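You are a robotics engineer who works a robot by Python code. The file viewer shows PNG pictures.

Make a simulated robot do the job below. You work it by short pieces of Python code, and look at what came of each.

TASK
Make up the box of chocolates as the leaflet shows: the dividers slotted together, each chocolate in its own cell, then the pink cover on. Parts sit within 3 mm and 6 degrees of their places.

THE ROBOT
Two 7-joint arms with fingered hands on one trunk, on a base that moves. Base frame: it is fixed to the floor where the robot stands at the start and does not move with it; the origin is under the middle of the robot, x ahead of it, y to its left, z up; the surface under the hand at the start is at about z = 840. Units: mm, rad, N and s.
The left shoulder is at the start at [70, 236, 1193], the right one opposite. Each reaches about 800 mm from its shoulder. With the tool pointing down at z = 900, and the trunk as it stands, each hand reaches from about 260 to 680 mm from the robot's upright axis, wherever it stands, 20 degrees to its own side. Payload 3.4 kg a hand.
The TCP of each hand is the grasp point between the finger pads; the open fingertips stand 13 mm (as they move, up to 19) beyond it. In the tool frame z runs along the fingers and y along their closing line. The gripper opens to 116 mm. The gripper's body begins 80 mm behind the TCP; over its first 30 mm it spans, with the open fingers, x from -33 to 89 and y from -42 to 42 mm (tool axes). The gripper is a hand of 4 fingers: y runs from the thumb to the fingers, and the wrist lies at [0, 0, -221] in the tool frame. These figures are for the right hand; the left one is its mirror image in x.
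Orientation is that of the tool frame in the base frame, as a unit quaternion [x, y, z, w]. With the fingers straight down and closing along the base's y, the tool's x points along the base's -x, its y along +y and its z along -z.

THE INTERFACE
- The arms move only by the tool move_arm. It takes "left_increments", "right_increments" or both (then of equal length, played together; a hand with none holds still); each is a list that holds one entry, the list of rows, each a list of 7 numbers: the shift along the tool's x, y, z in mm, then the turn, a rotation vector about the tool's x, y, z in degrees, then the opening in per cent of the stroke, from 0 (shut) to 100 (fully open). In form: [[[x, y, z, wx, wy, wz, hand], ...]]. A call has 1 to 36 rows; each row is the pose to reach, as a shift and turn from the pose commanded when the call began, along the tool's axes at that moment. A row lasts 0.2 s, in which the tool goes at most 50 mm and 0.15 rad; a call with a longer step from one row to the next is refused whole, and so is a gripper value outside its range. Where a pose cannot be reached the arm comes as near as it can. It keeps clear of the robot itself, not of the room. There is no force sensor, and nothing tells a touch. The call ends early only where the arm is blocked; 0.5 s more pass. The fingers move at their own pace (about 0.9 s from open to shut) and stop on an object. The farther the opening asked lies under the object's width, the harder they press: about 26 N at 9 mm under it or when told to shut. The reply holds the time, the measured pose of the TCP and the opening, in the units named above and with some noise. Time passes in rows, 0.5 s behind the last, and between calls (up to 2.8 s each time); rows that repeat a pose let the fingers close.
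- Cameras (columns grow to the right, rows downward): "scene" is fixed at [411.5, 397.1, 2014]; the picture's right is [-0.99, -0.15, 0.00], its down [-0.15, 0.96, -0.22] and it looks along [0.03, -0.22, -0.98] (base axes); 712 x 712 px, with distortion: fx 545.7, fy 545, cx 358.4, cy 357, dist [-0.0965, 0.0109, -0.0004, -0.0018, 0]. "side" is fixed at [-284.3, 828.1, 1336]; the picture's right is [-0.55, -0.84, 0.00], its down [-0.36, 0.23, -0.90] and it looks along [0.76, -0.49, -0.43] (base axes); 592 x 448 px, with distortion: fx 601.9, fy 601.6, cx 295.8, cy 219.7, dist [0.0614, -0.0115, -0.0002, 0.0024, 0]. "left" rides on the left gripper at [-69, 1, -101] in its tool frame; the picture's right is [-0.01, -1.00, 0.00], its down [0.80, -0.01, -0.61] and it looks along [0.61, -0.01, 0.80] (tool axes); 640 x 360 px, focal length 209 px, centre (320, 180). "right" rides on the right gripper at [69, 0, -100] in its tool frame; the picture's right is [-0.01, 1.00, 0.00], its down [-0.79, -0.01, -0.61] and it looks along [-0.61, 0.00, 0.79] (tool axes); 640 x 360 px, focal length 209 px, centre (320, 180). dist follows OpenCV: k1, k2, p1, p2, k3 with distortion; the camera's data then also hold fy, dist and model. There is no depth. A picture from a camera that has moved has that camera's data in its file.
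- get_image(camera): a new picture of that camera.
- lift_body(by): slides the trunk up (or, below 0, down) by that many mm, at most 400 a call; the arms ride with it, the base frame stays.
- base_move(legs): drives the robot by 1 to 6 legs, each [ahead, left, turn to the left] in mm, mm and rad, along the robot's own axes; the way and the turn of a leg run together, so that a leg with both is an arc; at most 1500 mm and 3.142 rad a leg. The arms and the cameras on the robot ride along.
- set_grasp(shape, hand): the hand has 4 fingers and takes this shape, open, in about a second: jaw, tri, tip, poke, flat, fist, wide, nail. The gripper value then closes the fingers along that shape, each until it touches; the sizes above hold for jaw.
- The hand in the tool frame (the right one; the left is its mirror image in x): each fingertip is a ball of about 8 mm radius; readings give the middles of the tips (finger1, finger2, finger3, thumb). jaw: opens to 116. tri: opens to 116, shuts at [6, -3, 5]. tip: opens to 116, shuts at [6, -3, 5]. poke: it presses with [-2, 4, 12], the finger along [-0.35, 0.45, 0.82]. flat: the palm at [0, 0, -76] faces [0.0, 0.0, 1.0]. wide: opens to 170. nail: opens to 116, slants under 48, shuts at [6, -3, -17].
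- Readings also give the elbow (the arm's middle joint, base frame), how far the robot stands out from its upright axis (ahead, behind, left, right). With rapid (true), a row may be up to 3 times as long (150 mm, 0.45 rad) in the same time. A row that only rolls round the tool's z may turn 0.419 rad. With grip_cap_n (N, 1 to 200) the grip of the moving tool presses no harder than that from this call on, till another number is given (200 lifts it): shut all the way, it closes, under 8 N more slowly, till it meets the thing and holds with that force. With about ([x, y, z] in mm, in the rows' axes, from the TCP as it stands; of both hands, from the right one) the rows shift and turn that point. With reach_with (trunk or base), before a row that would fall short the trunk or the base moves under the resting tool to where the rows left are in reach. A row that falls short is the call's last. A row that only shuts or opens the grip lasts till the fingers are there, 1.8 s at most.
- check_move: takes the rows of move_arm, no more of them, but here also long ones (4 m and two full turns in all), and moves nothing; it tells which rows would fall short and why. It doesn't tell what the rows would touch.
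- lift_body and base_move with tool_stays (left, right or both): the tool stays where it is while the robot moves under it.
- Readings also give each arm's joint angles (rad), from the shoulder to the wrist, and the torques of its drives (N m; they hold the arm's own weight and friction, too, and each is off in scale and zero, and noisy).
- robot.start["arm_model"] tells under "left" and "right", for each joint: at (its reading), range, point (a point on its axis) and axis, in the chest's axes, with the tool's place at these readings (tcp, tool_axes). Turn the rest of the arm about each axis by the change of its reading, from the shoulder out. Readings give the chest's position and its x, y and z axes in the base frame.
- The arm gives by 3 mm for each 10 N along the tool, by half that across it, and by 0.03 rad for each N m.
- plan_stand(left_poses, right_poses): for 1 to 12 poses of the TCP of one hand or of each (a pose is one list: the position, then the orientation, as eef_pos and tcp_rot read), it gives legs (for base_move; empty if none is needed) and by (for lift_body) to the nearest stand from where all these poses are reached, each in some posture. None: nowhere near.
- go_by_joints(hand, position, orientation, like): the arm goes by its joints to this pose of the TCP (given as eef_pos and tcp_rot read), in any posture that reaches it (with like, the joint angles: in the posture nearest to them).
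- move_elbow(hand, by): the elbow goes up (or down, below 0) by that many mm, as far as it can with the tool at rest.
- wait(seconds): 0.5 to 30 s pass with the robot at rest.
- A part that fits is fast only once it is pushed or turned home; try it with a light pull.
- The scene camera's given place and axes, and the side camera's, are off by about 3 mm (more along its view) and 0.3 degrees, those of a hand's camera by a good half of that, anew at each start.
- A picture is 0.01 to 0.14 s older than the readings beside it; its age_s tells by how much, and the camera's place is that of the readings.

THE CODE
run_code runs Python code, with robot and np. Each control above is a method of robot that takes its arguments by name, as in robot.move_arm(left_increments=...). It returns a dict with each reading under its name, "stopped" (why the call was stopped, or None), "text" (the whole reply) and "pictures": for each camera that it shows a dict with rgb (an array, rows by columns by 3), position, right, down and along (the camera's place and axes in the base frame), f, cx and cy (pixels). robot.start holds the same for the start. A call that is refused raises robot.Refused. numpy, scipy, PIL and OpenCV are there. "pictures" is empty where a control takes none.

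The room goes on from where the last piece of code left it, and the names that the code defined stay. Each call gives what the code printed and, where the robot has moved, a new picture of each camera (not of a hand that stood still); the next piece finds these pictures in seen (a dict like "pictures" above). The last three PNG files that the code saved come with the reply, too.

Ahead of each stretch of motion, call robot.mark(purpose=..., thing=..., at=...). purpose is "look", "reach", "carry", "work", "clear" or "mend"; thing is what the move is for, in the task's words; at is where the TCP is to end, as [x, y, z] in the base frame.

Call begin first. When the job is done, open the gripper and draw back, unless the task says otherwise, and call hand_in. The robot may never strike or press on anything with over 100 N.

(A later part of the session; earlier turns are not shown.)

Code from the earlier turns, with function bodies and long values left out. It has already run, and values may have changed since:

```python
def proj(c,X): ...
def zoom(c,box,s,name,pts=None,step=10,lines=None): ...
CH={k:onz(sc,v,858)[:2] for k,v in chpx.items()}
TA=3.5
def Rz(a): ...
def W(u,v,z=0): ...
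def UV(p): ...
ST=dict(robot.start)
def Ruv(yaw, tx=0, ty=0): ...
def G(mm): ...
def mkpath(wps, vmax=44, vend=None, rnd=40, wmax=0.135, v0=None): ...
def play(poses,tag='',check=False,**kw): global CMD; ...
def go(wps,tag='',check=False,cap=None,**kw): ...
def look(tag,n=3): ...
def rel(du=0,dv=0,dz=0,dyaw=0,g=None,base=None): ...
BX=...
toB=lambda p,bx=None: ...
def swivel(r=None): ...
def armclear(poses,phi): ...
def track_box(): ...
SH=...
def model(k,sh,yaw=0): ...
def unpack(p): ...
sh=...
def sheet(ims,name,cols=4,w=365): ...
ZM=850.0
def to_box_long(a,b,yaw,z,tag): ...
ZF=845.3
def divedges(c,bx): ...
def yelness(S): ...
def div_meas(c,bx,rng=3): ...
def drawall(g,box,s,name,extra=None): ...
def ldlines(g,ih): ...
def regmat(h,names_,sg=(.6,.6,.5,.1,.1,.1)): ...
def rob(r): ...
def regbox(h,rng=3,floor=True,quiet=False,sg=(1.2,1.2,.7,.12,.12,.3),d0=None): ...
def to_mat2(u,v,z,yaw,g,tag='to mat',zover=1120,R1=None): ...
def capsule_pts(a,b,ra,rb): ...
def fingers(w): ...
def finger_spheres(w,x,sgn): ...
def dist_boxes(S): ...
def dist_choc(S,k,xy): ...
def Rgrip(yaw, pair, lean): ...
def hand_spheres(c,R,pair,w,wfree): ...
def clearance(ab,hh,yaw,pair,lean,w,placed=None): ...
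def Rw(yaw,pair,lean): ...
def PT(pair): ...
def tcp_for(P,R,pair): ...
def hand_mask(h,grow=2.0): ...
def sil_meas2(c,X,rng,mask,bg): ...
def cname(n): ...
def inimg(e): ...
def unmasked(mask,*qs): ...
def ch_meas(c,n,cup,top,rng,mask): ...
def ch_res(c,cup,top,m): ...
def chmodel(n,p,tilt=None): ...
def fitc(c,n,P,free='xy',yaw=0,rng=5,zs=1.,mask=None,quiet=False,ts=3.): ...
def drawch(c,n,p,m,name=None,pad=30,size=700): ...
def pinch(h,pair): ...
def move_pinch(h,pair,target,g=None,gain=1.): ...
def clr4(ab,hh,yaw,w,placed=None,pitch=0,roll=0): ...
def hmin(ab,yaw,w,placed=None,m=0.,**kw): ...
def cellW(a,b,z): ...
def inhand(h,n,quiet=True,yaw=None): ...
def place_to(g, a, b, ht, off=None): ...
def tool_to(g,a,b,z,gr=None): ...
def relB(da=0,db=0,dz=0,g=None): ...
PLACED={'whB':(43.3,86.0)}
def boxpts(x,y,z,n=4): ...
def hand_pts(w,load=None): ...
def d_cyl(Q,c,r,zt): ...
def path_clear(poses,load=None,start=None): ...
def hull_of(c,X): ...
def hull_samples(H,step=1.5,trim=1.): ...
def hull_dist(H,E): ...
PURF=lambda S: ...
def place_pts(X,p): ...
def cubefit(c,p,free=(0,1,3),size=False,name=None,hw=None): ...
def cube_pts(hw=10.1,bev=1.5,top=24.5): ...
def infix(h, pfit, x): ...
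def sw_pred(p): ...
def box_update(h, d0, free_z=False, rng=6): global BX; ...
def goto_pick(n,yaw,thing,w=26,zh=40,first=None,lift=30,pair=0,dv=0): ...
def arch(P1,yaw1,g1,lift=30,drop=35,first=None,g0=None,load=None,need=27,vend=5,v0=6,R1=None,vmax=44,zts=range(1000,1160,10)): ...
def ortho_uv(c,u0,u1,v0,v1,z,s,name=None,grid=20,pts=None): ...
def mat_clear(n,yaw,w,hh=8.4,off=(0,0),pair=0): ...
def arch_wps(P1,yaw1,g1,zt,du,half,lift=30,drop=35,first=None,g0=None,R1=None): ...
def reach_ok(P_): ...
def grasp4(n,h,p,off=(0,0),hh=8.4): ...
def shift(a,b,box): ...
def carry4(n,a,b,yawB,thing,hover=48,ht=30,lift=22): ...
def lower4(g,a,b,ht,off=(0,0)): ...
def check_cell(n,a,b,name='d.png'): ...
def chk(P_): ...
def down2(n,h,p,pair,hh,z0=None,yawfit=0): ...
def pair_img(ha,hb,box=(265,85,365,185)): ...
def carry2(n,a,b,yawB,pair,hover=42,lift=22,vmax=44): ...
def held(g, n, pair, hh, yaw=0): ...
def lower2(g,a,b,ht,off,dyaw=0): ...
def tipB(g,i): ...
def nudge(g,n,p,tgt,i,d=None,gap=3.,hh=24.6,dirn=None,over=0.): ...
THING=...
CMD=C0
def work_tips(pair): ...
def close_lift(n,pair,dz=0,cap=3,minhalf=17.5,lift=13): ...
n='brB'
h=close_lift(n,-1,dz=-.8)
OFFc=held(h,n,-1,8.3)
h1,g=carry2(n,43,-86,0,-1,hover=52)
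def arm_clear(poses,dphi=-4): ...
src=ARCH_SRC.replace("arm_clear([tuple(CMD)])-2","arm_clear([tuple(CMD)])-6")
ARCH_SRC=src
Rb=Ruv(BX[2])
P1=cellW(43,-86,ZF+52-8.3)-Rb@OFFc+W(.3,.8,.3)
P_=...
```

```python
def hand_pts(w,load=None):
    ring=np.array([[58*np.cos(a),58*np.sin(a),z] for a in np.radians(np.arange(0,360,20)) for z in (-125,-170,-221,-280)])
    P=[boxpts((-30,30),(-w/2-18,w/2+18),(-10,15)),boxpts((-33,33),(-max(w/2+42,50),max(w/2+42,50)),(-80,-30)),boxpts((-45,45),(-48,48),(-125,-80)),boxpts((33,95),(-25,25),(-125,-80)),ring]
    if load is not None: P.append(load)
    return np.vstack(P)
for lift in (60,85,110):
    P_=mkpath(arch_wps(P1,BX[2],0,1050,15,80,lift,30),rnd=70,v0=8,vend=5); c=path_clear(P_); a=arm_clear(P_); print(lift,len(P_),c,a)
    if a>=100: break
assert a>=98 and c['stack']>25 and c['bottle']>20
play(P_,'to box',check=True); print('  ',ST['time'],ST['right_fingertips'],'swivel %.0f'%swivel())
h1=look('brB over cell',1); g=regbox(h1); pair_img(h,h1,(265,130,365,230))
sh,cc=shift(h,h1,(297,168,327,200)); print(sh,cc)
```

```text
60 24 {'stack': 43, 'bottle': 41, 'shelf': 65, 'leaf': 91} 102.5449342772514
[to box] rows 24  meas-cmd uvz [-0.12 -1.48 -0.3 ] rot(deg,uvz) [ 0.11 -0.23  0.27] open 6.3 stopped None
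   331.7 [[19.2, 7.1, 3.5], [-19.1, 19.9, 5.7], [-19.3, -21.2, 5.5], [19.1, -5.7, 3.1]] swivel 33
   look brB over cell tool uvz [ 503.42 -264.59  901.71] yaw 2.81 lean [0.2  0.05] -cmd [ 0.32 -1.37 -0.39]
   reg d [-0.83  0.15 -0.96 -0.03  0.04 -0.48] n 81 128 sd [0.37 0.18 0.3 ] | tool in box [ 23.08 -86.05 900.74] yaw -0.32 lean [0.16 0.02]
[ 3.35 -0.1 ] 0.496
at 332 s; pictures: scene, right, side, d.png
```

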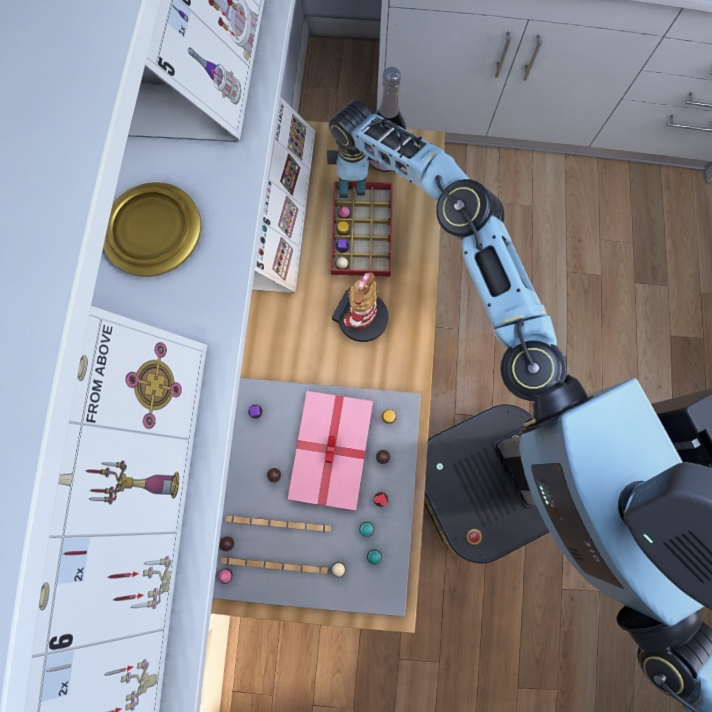

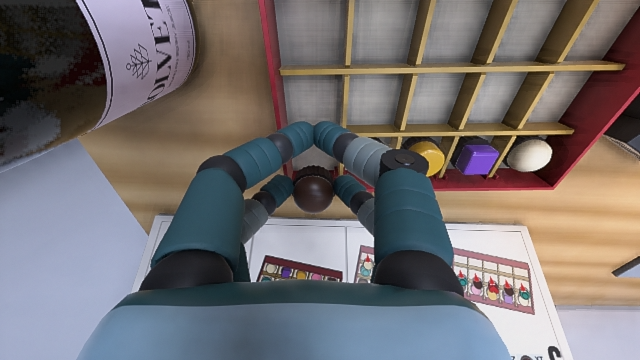

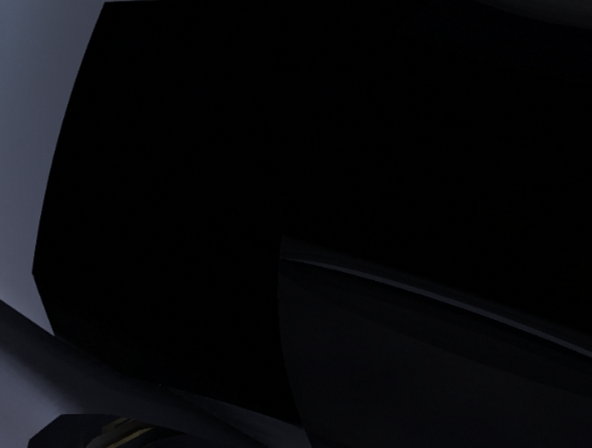

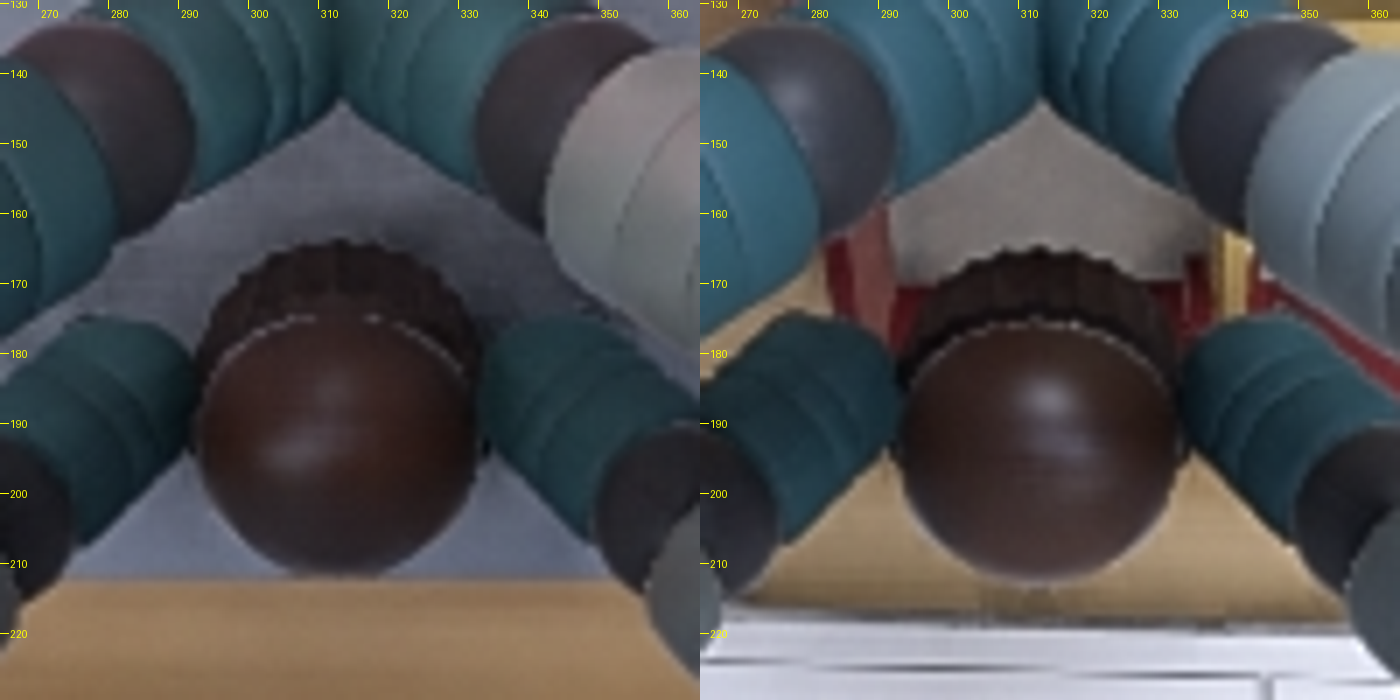

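```python
def lower2(g,a,b,ht,off,dyaw=0,n=1):
    pt,R=g['tool']; c=pt+R@off; t=cellW(a,b,0)
    d=np.r_[t[:2]-c[:2],ZF+ht+4.8-pt[2]]
    go([(CMD[0]+d,Rz(dyaw)@CMD[1],CMD[2])],'down',vend=4)
    h=look('low',n); g=regbox(h); pt,R=g['tool']; c=toB(pt+R@off); print('   centre',c[:2],'base %.1f'%(c[2]-ZF),'tips h %.1f'%(pt[2]-4.8-ZF)); return g,c,pt[2]-4.8-ZF
OFFc=np.array([-19.8,-.3,12.4])
g,c,ht=lower2(g,43,-86,38.2,OFFc)
assert np.abs(c[:2]-[43,-86]).max()<1.7 and ht>37.2
robot.mark(purpose='clear',thing='brown chocolate',at=[float(x) for x in CMD[0]])
play([(CMD[0],CMD[1],G(x)) for x in (22,27,33)],'open',grip_cap_n=4); print(ST['time'],ST['right_fingertips'])
g,p=check_cell('brB',43,-86)
```

```text
[down] rows 3  meas-cmd uvz [ 1.1  -2.32 -1.66] rot(deg,uvz) [ 0.11 -0.23  0.16] open 6.3 stopped None
   look low tool uvz [ 504.65 -265.48  888.01] yaw 2.83 lean [0.2  0.05] -cmd [ 1.49 -2.72 -1.65]
   reg d [-0.98  1.06  0.06  0.04  0.04 -0.41] n 68 132 sd [0.35 0.18 0.28] | tool in box [ 24.16 -86.07 888.06] yaw -0.23 lean [0.16 0.09]
   centre [ 44.   -86.43] base 30.4 tips h 38.0
[open] rows 3  meas-cmd uvz [ 1.09 -2.42 -1.66] rot(deg,uvz) [ 0.11 -0.23  0.16] open 33.4 stopped None
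337.9 [[18.2, 23.6, 4.6], [-18.4, 25.4, 3.8], [-19.2, -22.8, 4.2], [19.3, -24.1, 5.5]]
   look brB released tool uvz [ 504.59 -265.54  888.05] yaw 2.83 lean [0.2  0.04] -cmd [ 1.43 -2.78 -1.61]
   reg d [-1.23  1.02  0.26  0.04  0.02 -0.41] n 78 158 sd [0.29 0.14 0.26] | tool in box [ 23.85 -86.16 888.31] yaw -0.23 lean [0.18 0.09]
   fitc brB uvz [ 517.47 -263.39  845.3 ] yaw -3.5 tilt [0. 0.] bias [-0.11  0.  ] n [14] res 0.23
    brB in box [ 37.99 -85.68] error [-5.01  0.32]
at 338 s; pictures: scene, right, side, d.png
```

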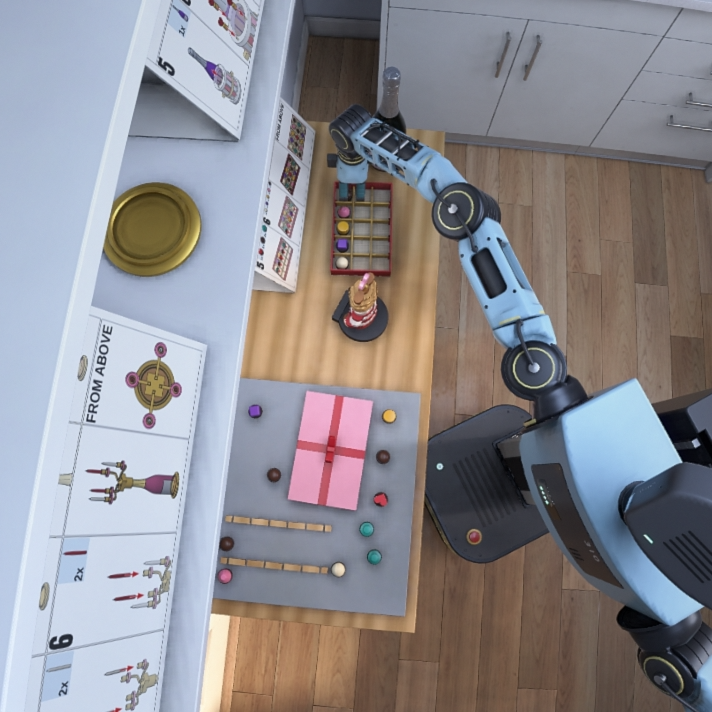

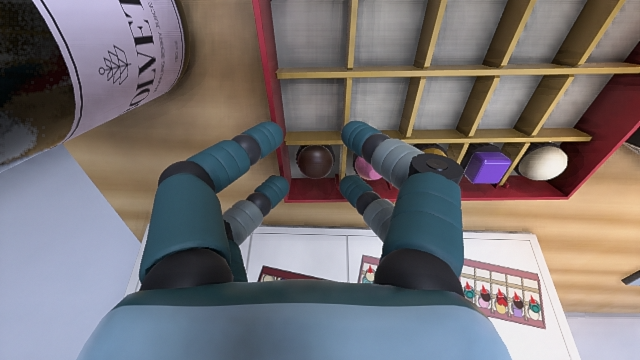

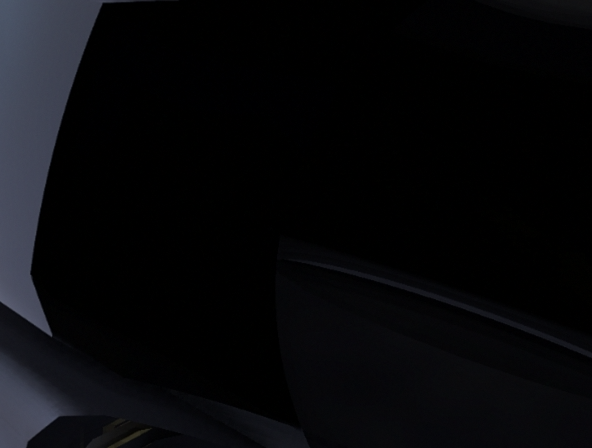

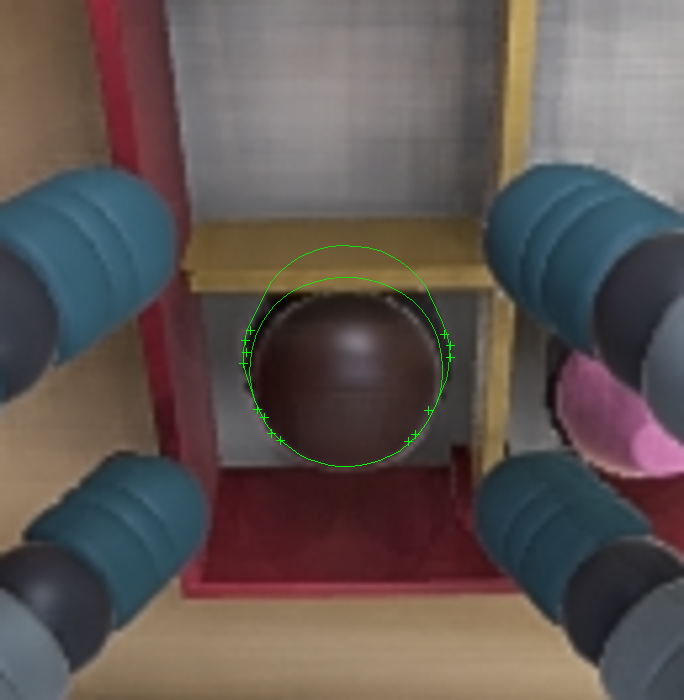

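```python
def vnudge(g,n,p,tgt,pair,dx,gap=3.5,hh=24.6):
    # push along the tool's x with a shut pair
    c=toB(p[:3])[:2]; tgt=np.array(tgt,float); t=toB(pinch(g,pair)); pt,R=g['tool']; ax=(Rz(-TA-BX[2])@R[:,0])[:2]; u=ax*np.sign(ax@(tgt-c))
    A=c-u*(dx+gap)-t[:2]; Bq=c-u*dx-t[:2]; C=tgt-u*dx-t[:2]; dz=ZF+hh+.5-t[2]-1.0
    print('   pair',t.round(1),'moves',A.round(1),Bq.round(1),C.round(1),'dz %.1f'%dz)
    robot.mark(purpose='work',thing=THING[n[:2]],at=[float(x) for x in relB(*C,dz)[0]])
    g0=CMD[2]
    rows=[relB(*(A*.3),1,g0*.6),relB(*(A*.75),1,g0*.2),relB(*A,0,0),relB(*A,dz*.6,0),relB(*A,dz,0),relB(*Bq,dz,0),relB(*((Bq+C)/2),dz,0),relB(*C,dz,0)]
    play(rows,'nudge')
vnudge(g,'brB',p,(43.2,-85.8),-1,14.7)
print(ST['right_fingertips'])
g,p=check_cell('brB',43,-86); print(toB(pinch(g,-1)))
```

```text
pair [ 42.9 -86.  883.9] moves [-23.1   0.4] [-19.6   0.4] [-14.4   0.3] dz -14.5
[nudge] rows 8  meas-cmd uvz [-0.82 -2.75 -0.69] rot(deg,uvz) [ 0.11 -0.23  0.16] open 0.0 stopped None
[[20.3, 7.5, 4.9], [-18.9, 5.0, 3.8], [-19.5, -7.0, 3.7], [18.6, -5.4, 5.1]]
   look brB released tool uvz [ 488.86 -265.63  874.59] yaw 2.82 lean [0.23 0.07] -cmd [ 0.06 -2.49 -0.6 ]
   reg d [ 0.31  1.27 -0.65 -0.02  0.09 -0.35] n 89 150 sd [0.17 0.12 0.19] | tool in box [  9.68 -85.34 873.94] yaw -0.18 lean [0.14 0.06]
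   fitc: too few edges [0]
[ 28.69 -85.19 869.48]
at 340 s; pictures: scene, right, side, d.png
```

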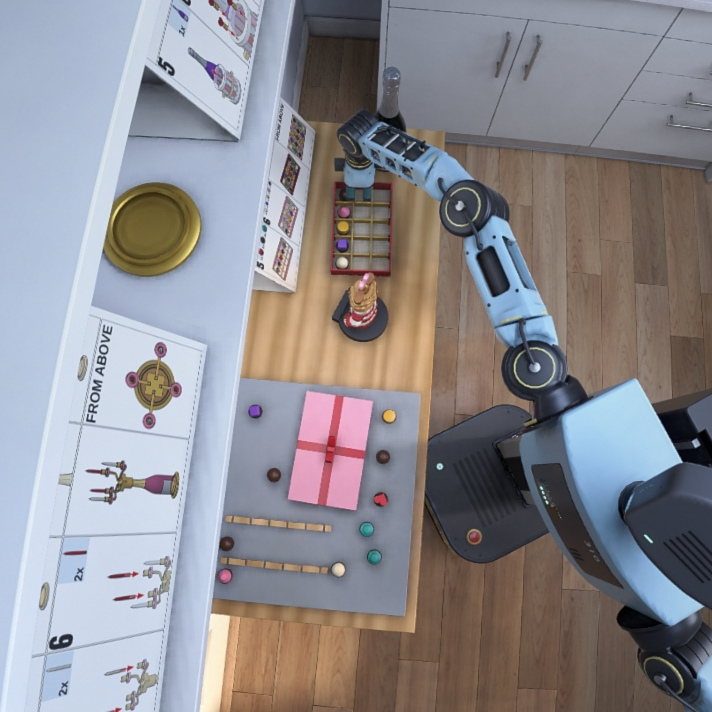

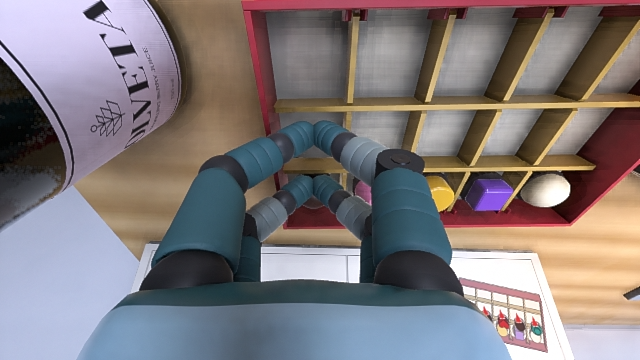

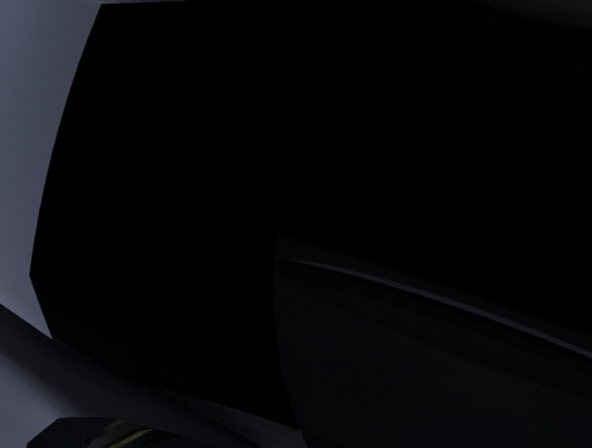

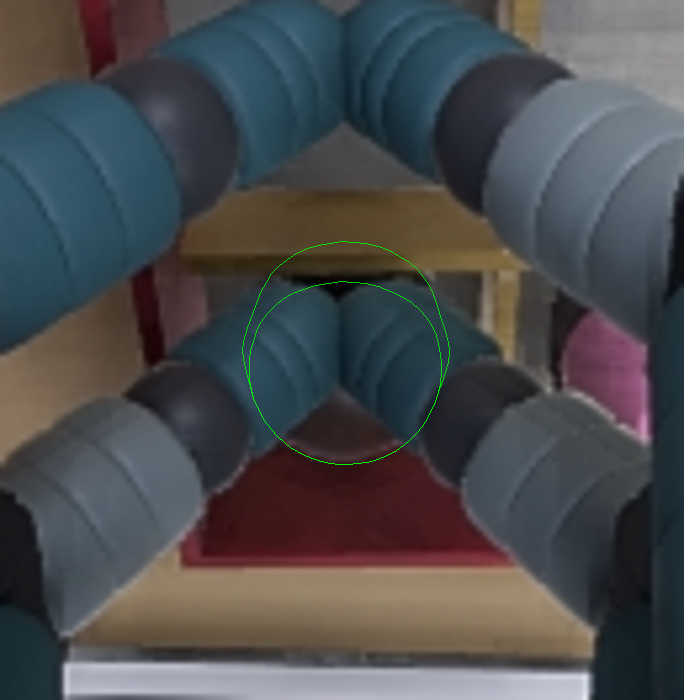

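```python
for a in (41,42,43): print(a,proj(g,np.vstack(model('dome',SH))+cellW(a,-86,ZF))[:,1].max())
zoom(g,(295,190,335,220),18,'d.png',step=5)
PLACED['brB']=(42,-85.8)
for n in ('tealA','tealB'):
    for pair in (1,-1): print(n,pair,[(y,round(mat_clear(n,y,33,hh=16.5,pair=pair))) for y in range(30,-170,-15)])
```

```text
41 207.2336943371999
42 208.17452030137022
43 209.10806045958003
tealA 1 [(30, 7), (15, 7), (0, 2), (-15, -6), (-30, -6), (-45, -3), (-60, -1), (-75, -5), (-90, -8), (-105, 0), (-120, 7), (-135, 2), (-150, -4), (-165, 0)]
tealA -1 [(30, -4), (15, 0), (0, 9), (-15, -1), (-30, -7), (-45, -7), (-60, -2), (-75, -1), (-90, -5), (-105, -7), (-120, -4), (-135, 6), (-150, 7), (-165, 7)]
tealB 1 [(30, 8), (15, 7), (0, 9), (-15, -1), (-30, -7), (-45, -7), (-60, -2), (-75, -1), (-90, -5), (-105, -7), (-120, -4), (-135, 6), (-150, 8), (-165, 7)]
tealB -1 [(30, 8), (15, 7), (0, 10), (-15, 16), (-30, 24), (-45, 28), (-60, 25), (-75, 25), (-90, 19), (-105, 12), (-120, 9), (-135, 12), (-150, 8), (-165, 7)]
at 340 s; pictures: d.png
```

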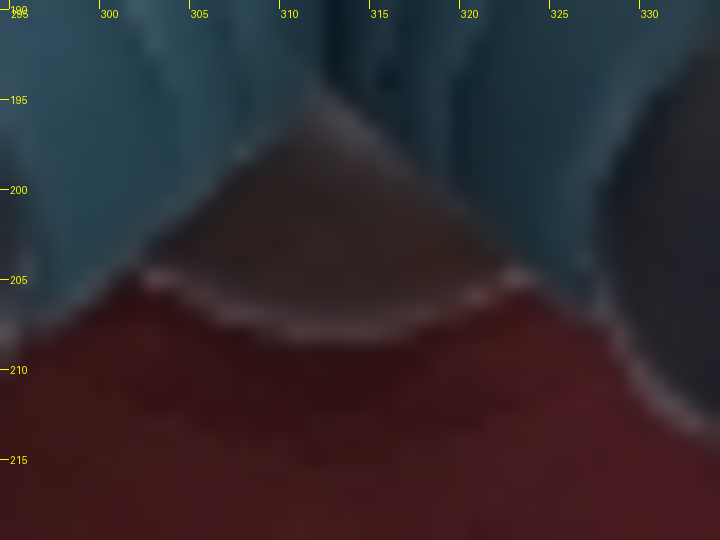

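```python
PLACED['brB']=(42.4,-85.8)
h=goto_pick('tealB',-80,'teal chocolate',w=33,zh=40,pair=-1,first=relB(-2,.5,6))
p,m=fitc(h,'tealB',np.r_[CH['tealB'],ZM],'xy'); print(UV(pinch(h,-1)),ST['right_fingertips'])
drawch(h,'tealB',p,m,'d0.png')
b0=BX.copy(); s=track_box()
```

```text
arch L 1052 rows 31 zt 1150 du 0 half 70 {'stack': 30, 'bottle': 38, 'shelf': 42, 'leaf': 96} arm 120
[to tealB] rows 31  meas-cmd uvz [-2.17 -0.26 -1.7 ] rot(deg,uvz) [ 0.03 -0.49  0.15] open 31.2 stopped None
   swivel -16 elbow [ 435.  251. 1103.] stack dist at grip 226
   look over tealB tool uvz [385.46 551.7  892.46] yaw -79.83 lean [0.4  0.08] -cmd [-2.68 -1.43 -2.04]
   fitc tealB uvz [390.66 534.67 850.  ] yaw -3.5 tilt [0. 0.] bias [-0.02  0.01] n [16, 27] res 0.12
[389.04 533.04 887.96] [[18.9, 25.4, 4.7], [-18.9, 24.6, 5.2], [-19.3, -24.1, 5.1], [18.5, -23.3, 5.6]]
   box by scene [ 475.68 -179.49    2.63] was [ 475.55 -179.56    2.65] n 272
at 348 s; pictures: scene, right, side, d0.png
```

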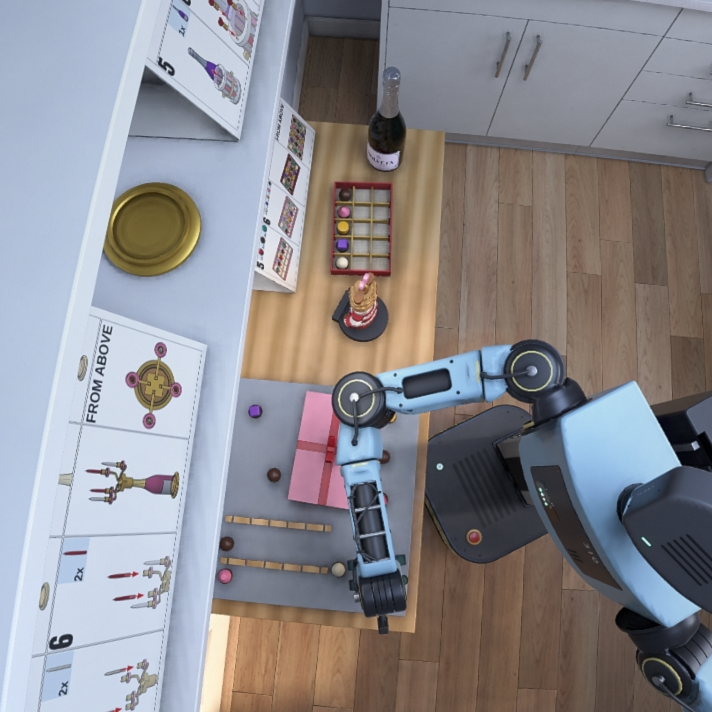

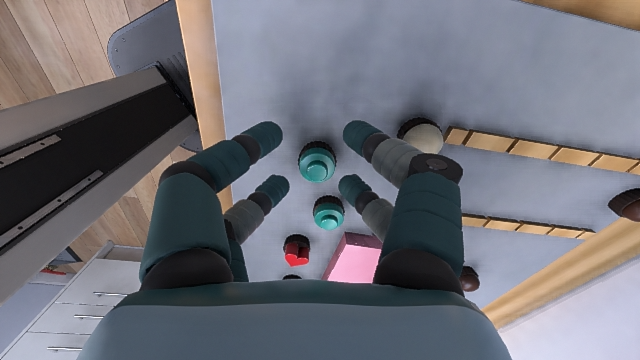

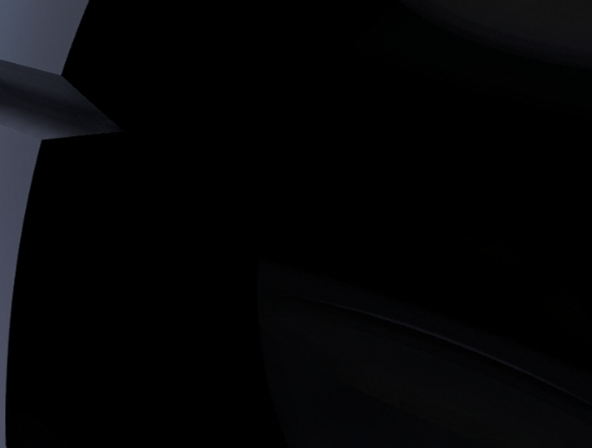

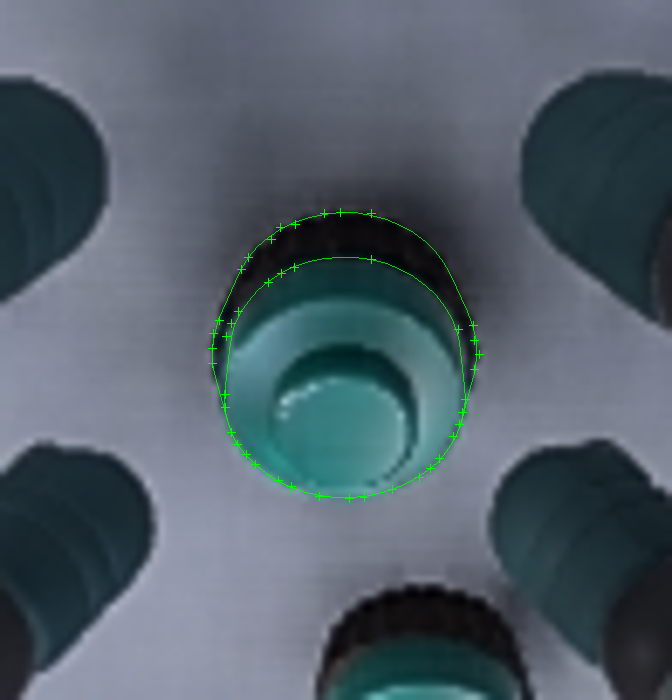

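```python
h,p,o=down2('tealB',h,p,-1,16.0)
```

```text
[down] rows 3  meas-cmd uvz [-1.91 -2.41 -1.14] rot(deg,uvz) [-0.23 -0.26  0.06] open 31.2 stopped None
   look tealB at grip tool uvz [388.13 552.65 871.08] yaw -79.94 lean [ 0.18 -0.17] -cmd [-1.63 -2.11 -1.46]
   fitc tealB uvz [390.67 533.69 850.  ] yaw -3.5 tilt [0. 0.] bias [ 0.11 -0.05] n [14, 22] res 0.12
   offset in tool [-0.09 -1.03  0.64] tips h 16.6 by readings 17.0
at 349 s; pictures: scene, right, side, d.png
```

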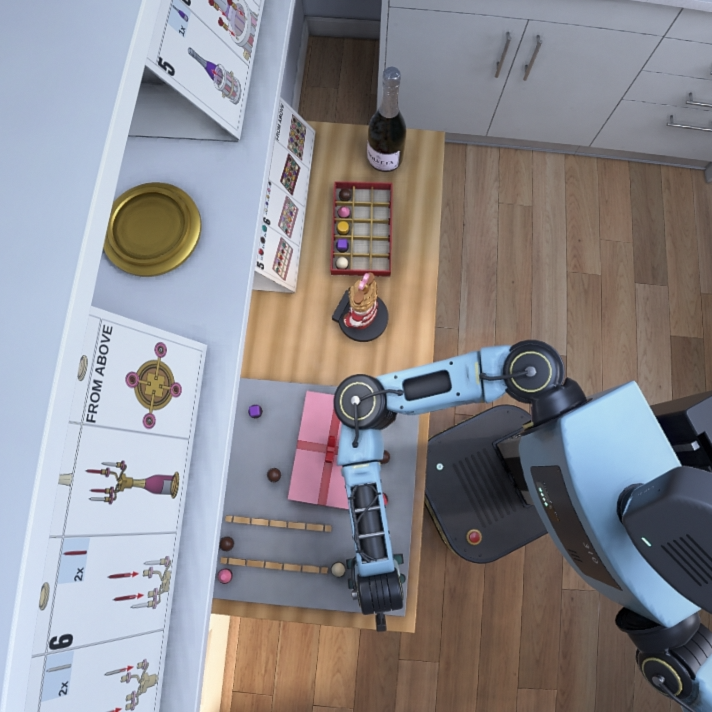

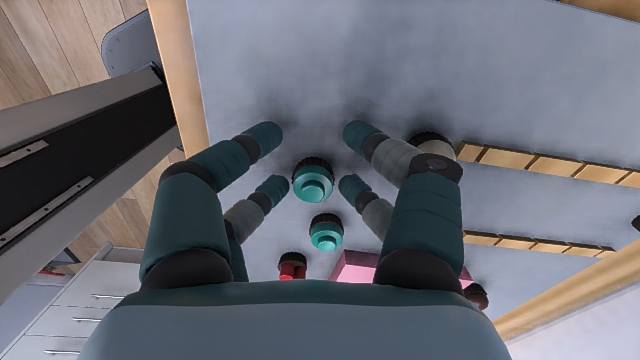

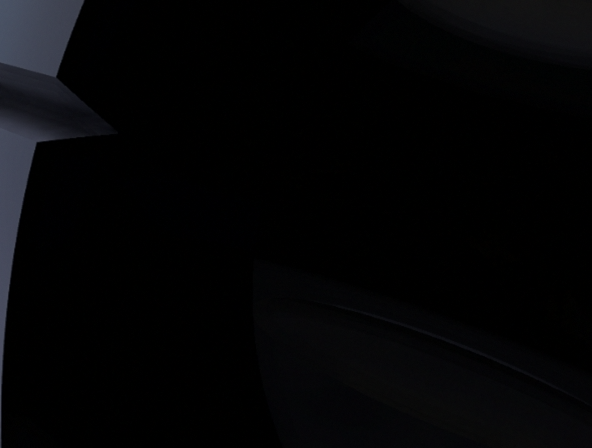

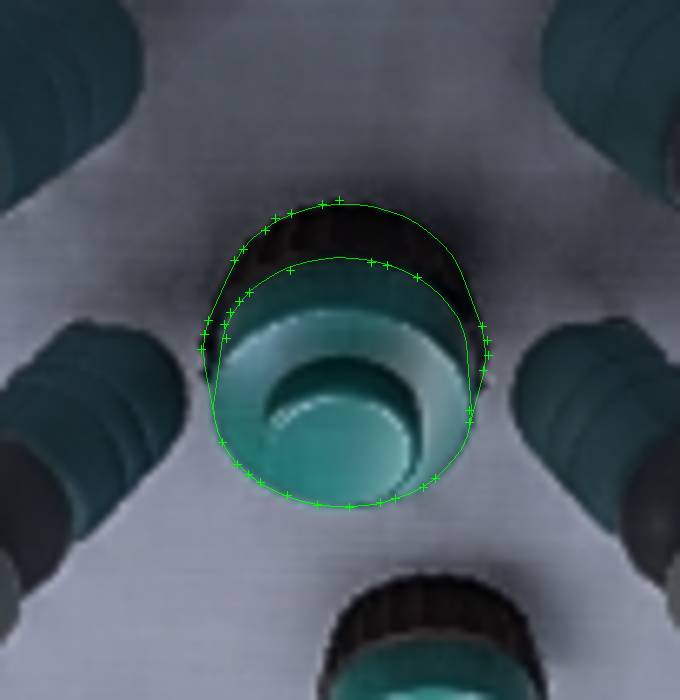

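```python
def carry2(n,a,b,yawB,off,base=27,lift=22,n_img=1):
    Rb=Ruv(BX[2]+yawB); P1=cellW(a,b,ZF+base)-Rb@off+W(0,1.2,.5); P_=None
    for lf in (lift,60,85):
        try: P_=arch(P1,BX[2]+yawB,0,lift=lf,drop=30,load=boxpts((off[0]-15,off[0]+15),(-15,15),(0,off[2]+1))); break
        except RuntimeError: pass
    play(P_,'to box',check=True); print('  ',ST['time'],ST['right_fingertips'],'swivel %.0f'%swivel())
    h=look(n+' over cell',n_img); g=regbox(h); return h,g
n='tealB'
robot.mark(purpose='carry',thing='teal chocolate',at=[float(x) for x in cellW(0,-67,874.5)])
h=close_lift(n,-1,dz=-1.2,cap=4,minhalf=17.5)
OFFc=held(h,n,-1,15.6)
h1,g=carry2(n,0,-86,-90,OFFc)
pair_img(h,h1,(265,130,365,230)); o2=held(g,n,-1,15.6)
```

```text
[close] rows 4  meas-cmd uvz [-2.18 -1.89 -0.34] rot(deg,uvz) [-0.14 -0.33  0.06] open 5.9 stopped None
   350.7 [[19.2, 8.2, 4.6], [-19.1, 19.8, 4.9], [-18.5, -19.3, 4.5], [19.6, -7.0, 5.1]]
   look tealB closed tool uvz [387.96 553.29 870.53] yaw -79.89 lean [ 0.27 -0.12] -cmd [-1.8  -1.48 -0.81]
[lift] rows 3  meas-cmd uvz [-1.63 -1.02 -0.94] rot(deg,uvz) [-0.14 -0.33  0.06] open 7.4 stopped None
   352.7 [[18.9, 5.7, 4.1], [-18.9, 19.3, 5.2], [-18.9, -19.8, 4.8], [19.1, -5.7, 4.3]]
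   look tealB lifted tool uvz [387.55 553.87 883.93] yaw -79.95 lean [ 0.25 -0.08] -cmd [-2.2  -0.89 -0.41]
   shift [0.06 0.1 ] 0.985
   held [-19.43  -0.04  20.1 ] n [10, 18] in box [-51.8  717.33 863.87]
   arch L 1026 rows 31 zt 1150 du 0 half 70 {'stack': 34, 'bottle': 54, 'shelf': 48, 'leaf': 111} arm 109
[to box] rows 31  meas-cmd uvz [-0.74 -1.75  0.2 ] rot(deg,uvz) [ 0.16 -0.    0.19] open 7.4 stopped None
   363.1 [[18.9, 5.7, 4.1], [-18.9, 19.3, 5.2], [-18.9, -19.8, 4.8], [19.1, -5.7, 4.3]] swivel 25
   look tealB over cell tool uvz [ 478.4  -246.4   892.78] yaw -87.31 lean [0.   0.14] -cmd [-0.37 -1.61 -0.12]
   reg d [ 0.91  1.01 -0.92 -0.04 -0.03 -0.42] n 53 76 sd [0.17 0.25 0.16] | tool in box [  0.6  -65.99 891.86] yaw -90.36 lean [0.03 0.1 ]
   held [-19.65   0.21  20.1 ] n [12, 24] in box [  0.69 -85.61 871.73]
at 364 s; pictures: scene, right, side, d.png
```

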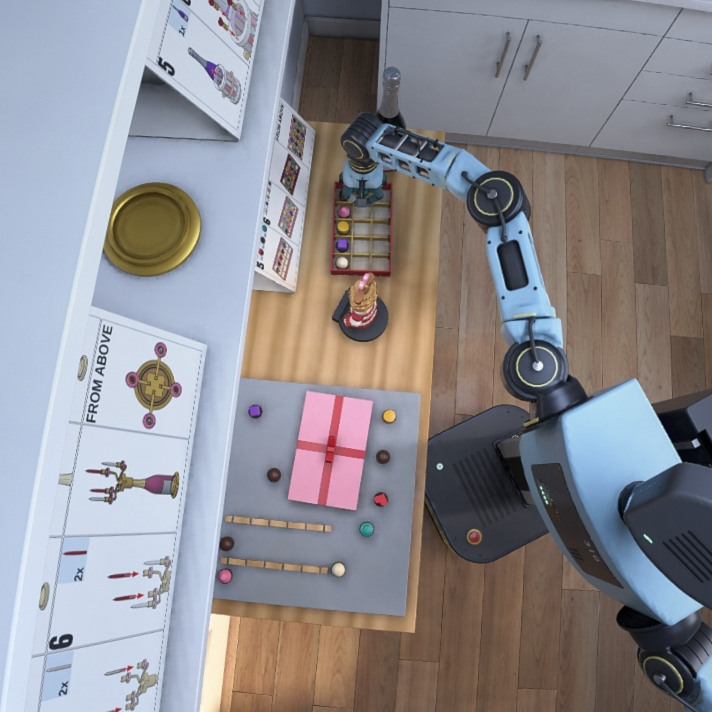

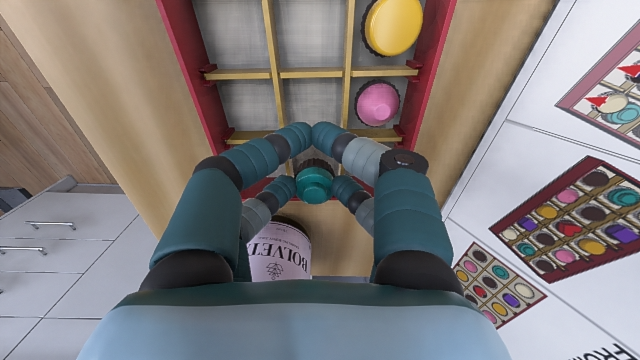

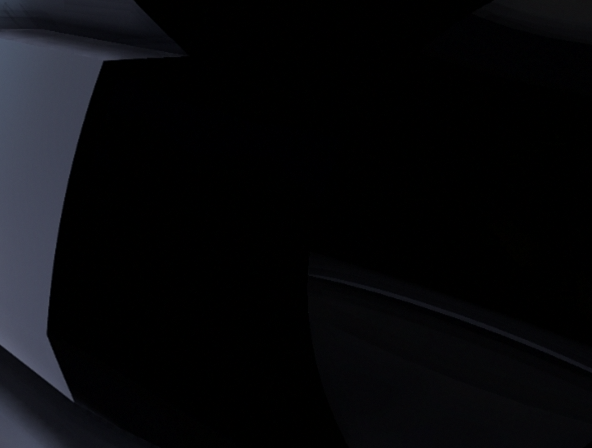

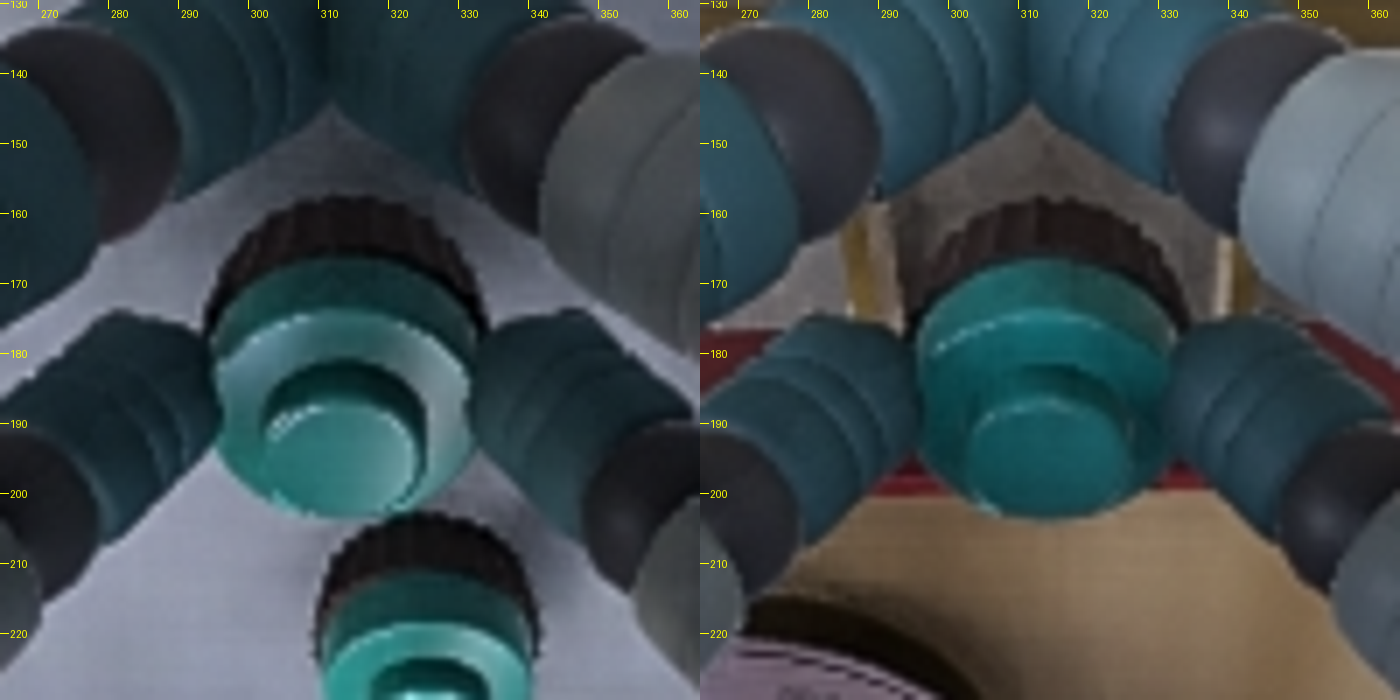

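```python
def place2(g,n,a,b,ht,off,opens,aim=(0,0),dyaw=0):
    g,c,h_=lower2(g,a+aim[0],b+aim[1],ht,off,dyaw)
    assert np.abs(c[:2]-[a,b]).max()<1.9 and h_>ht-1.1,'check first'
    robot.mark(purpose='clear',thing=THING[n[:2]],at=[float(x) for x in CMD[0]])
    play([(CMD[0],CMD[1],G(x)) for x in opens],'open'); print('  ',ST['time'],ST['right_fingertips'])
g,p=None,None
g=regbox(h1)
place2(g,'tealB',0,-86,24.4,o2,(19.5,23,26.2,29.5))
g,p=check_cell('tealB',0,-86)
for k in ('brB','pinkA','yelB'):
    pp,m=fitc(g,k,cellW(*PLACED[k],ZF),'xy',quiet=True)
    if pp is not None: print(k,toB(pp[:3])[:2],[int(v[0].sum()) for v in m.values()])
```

```text
reg d [ 0.91  1.01 -0.92 -0.04 -0.03 -0.42] n 53 76 sd [0.17 0.25 0.16] | tool in box [  0.6  -65.99 891.86] yaw -90.36 lean [0.03 0.1 ]
[down] rows 3  meas-cmd uvz [-0.27 -1.42  0.46] rot(deg,uvz) [ 0.    0.   -0.13] open 7.4 stopped None
   look low tool uvz [ 478.36 -246.35  875.73] yaw -87.48 lean [-0.07  0.06] -cmd [ 0.26 -1.14  0.18]
   reg d [ 0.18  0.43 -0.59 -0.06 -0.   -0.27] n 79 48 sd [0.16 0.19 0.13] | tool in box [ -0.19 -66.49 875.13] yaw -90.38 lean [-0.08 -0.  ]
   centre [ -0.14 -86.14] base 9.7 tips h 25.0
[open] rows 4  meas-cmd uvz [-0.16 -1.32  0.56] rot(deg,uvz) [ 0.    0.   -0.13] open 27.8 stopped None
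   369.5 [[18.9, 21.5, 4.6], [-18.7, 22.1, 5.2], [-19.8, -22.1, 4.8], [18.5, -22.9, 4.4]]
   look tealB released tool uvz [ 478.37 -246.32  875.84] yaw -87.47 lean [-0.07  0.05] -cmd [ 0.27 -1.1   0.29]
   reg d [ 0.1   0.34 -0.6  -0.07 -0.03 -0.3 ] n 75 62 sd [0.16 0.18 0.13] | tool in box [ -0.26 -66.54 875.23] yaw -90.41 lean [-0.05 -0.02]
   fitc tealB uvz [ 479.22 -263.98  845.3 ] yaw -3.5 tilt [0. 0.] bias [0.07 0.02] n [9, 31] res 0.13
    tealB in box [ -0.34 -84.56] error [-0.34  1.44]
   fitc: too few edges [0]
pinkA [ 43.71 -41.19] [17, 26]
yelB [43.09  1.79] [13, 23]
at 370 s; pictures: scene, right, side, d.png
```

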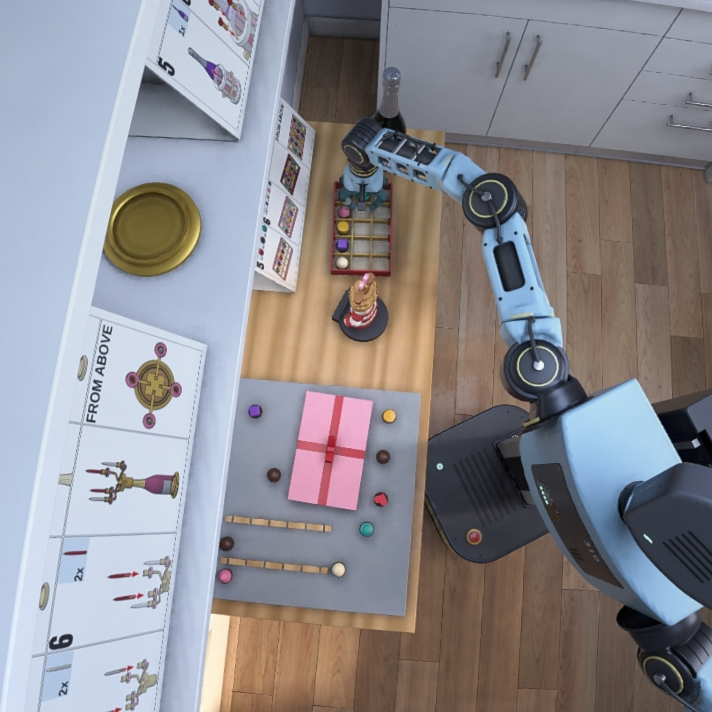

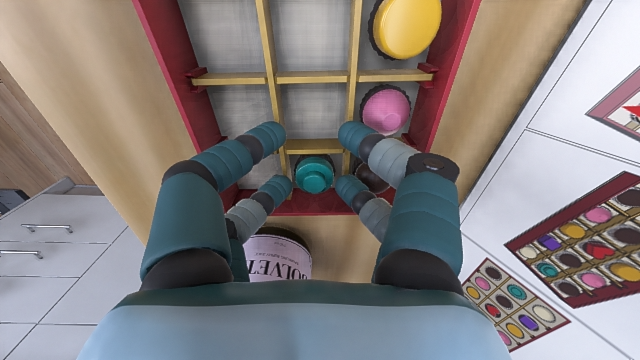

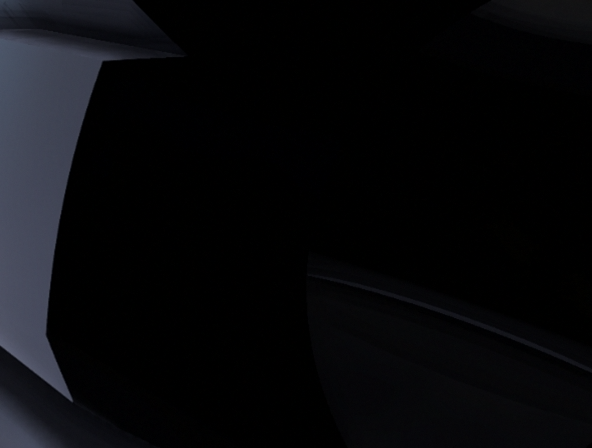

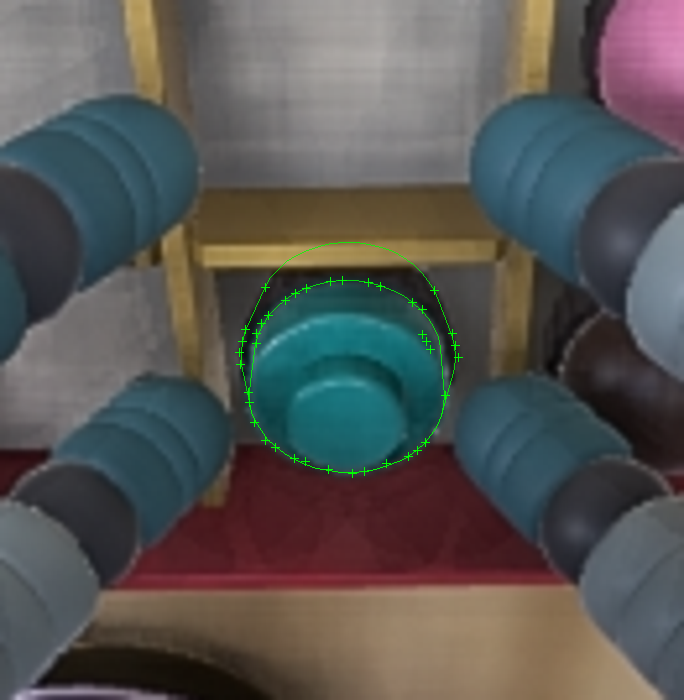

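```python
PLACED['tealB']=(-.3,-84.6); PLACED['pinkA']=(43.7,-41.2); PLACED['yelB']=(43,1.4)
print([(y,round(mat_clear('tealA',y,33,hh=16,pair=1))) for y in range(-100,-150,-5)])
h=goto_pick('tealA',-122,'teal chocolate',w=33,zh=40,pair=1,first=relB(0,0,8))
p,m=fitc(h,'tealA',np.r_[CH['tealA'],ZM],'xy'); print(UV(pinch(h,1)),ST['right_fingertips'],ST['right_joint angles'])
drawch(h,'tealA',p,m,'d0.png')
b0=BX.copy(); s=track_box()
```

```text
[(-100, -3), (-105, 0), (-110, 3), (-115, 6), (-120, 7), (-125, 6), (-130, 4), (-135, 2), (-140, -1), (-145, -3)]
Traceback (most recent call last):
  File "code149", line 4, in <module>
    h=goto_pick('tealA',-122,'teal chocolate',w=33,zh=40,pair=1,first=relB(0,0,8))
  File "code102", line 5, in goto_pick
    P_=arch(P1,yaw,G(w),first=first,lift=lift)
RuntimeError: no path
at 370 s; pictures: none, as the robot has not moved
```

```python
P1=tcp_for(np.r_[CH['tealA'],ZM+40]+W(.5,1,0),Ruv(-122),1)
for zt,du,half in ((1150,0,70),(1130,15,100),(1130,30,125),(1140,30,100)):
    P_=mkpath(arch_wps(P1,-122,G(33),zt,du,half,30,35,relB(0,0,8)),rnd=70,v0=6,vend=5); print(zt,du,half,len(P_),path_clear(P_),arm_clear(P_),reach_ok(P_),arm_clear([P_[-1]]))
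```

```text
1150 0 70 29 {'stack': 35, 'bottle': 53, 'shelf': 47, 'leaf': 99} 103.2277160662272 (np.float64(265.6588003093679), np.float64(533.8069649437924)) 142.84586575703864
1130 15 100 29 {'stack': 27, 'bottle': 53, 'shelf': 34, 'leaf': 99} 103.24827453022827 (np.float64(273.33765466068735), np.float64(533.8171298454889)) 142.84586575703864
1130 30 125 30 {'stack': 29, 'bottle': 53, 'shelf': 18, 'leaf': 99} 105.52216068759455 (np.float64(284.4689564315027), np.float64(533.844417535678)) 142.84586575703864
1140 30 100 30 {'stack': 33, 'bottle': 53, 'shelf': 20, 'leaf': 99} 104.8622182395912 (np.float64(282.42157705256125), np.float64(533.8450771857932)) 142.84586575703864
at 370 s; pictures: none, as the robot has not moved
```

```python
src=ARCH_SRC.replace("min(108,","min(103,"); exec(src); ARCH_SRC=src
h=goto_pick('tealA',-122,'teal chocolate',w=33,zh=40,pair=1,first=relB(0,0,8))
p,m=fitc(h,'tealA',np.r_[CH['tealA'],ZM],'xy'); print(UV(pinch(h,1)),ST['right_fingertips'],ST['right_joint angles'])
drawch(h,'tealA',p,m,'d0.png')
b0=BX.copy(); s=track_box()
```

```text
arch L 950 rows 29 zt 1130 du 15 half 100 {'stack': 27, 'bottle': 53, 'shelf': 34, 'leaf': 99} arm 103
[to tealA] rows 29  meas-cmd uvz [ 0.07 -1.34 -1.  ] rot(deg,uvz) [-0.31 -0.16  0.51] open 32.0 stopped None
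   swivel -21 elbow [ 431.  164. 1079.] stack dist at grip 138
   look over tealA tool uvz [400.88 462.66 893.39] yaw -121.57 lean [ 0.15 -0.24] -cmd [-0.27 -1.85 -1.11]
   fitc tealA uvz [412.1 480.  850. ] yaw -3.5 tilt [0. 0.] bias [-0.03 -0.06] n [22, 26] res 0.15
[411.01 478.72 888.85] [[18.9, 24.3, 5.0], [-19.2, 23.1, 5.1], [-19.1, -25.6, 5.2], [18.7, -25.3, 4.8]] [1.005, 0.682, -1.216, 2.028, 1.168, -1.737, 2.313]
   box by scene [ 475.72 -179.39    2.68] was [ 475.68 -179.49    2.63] n 259
at 376 s; pictures: scene, right, side, d0.png
```

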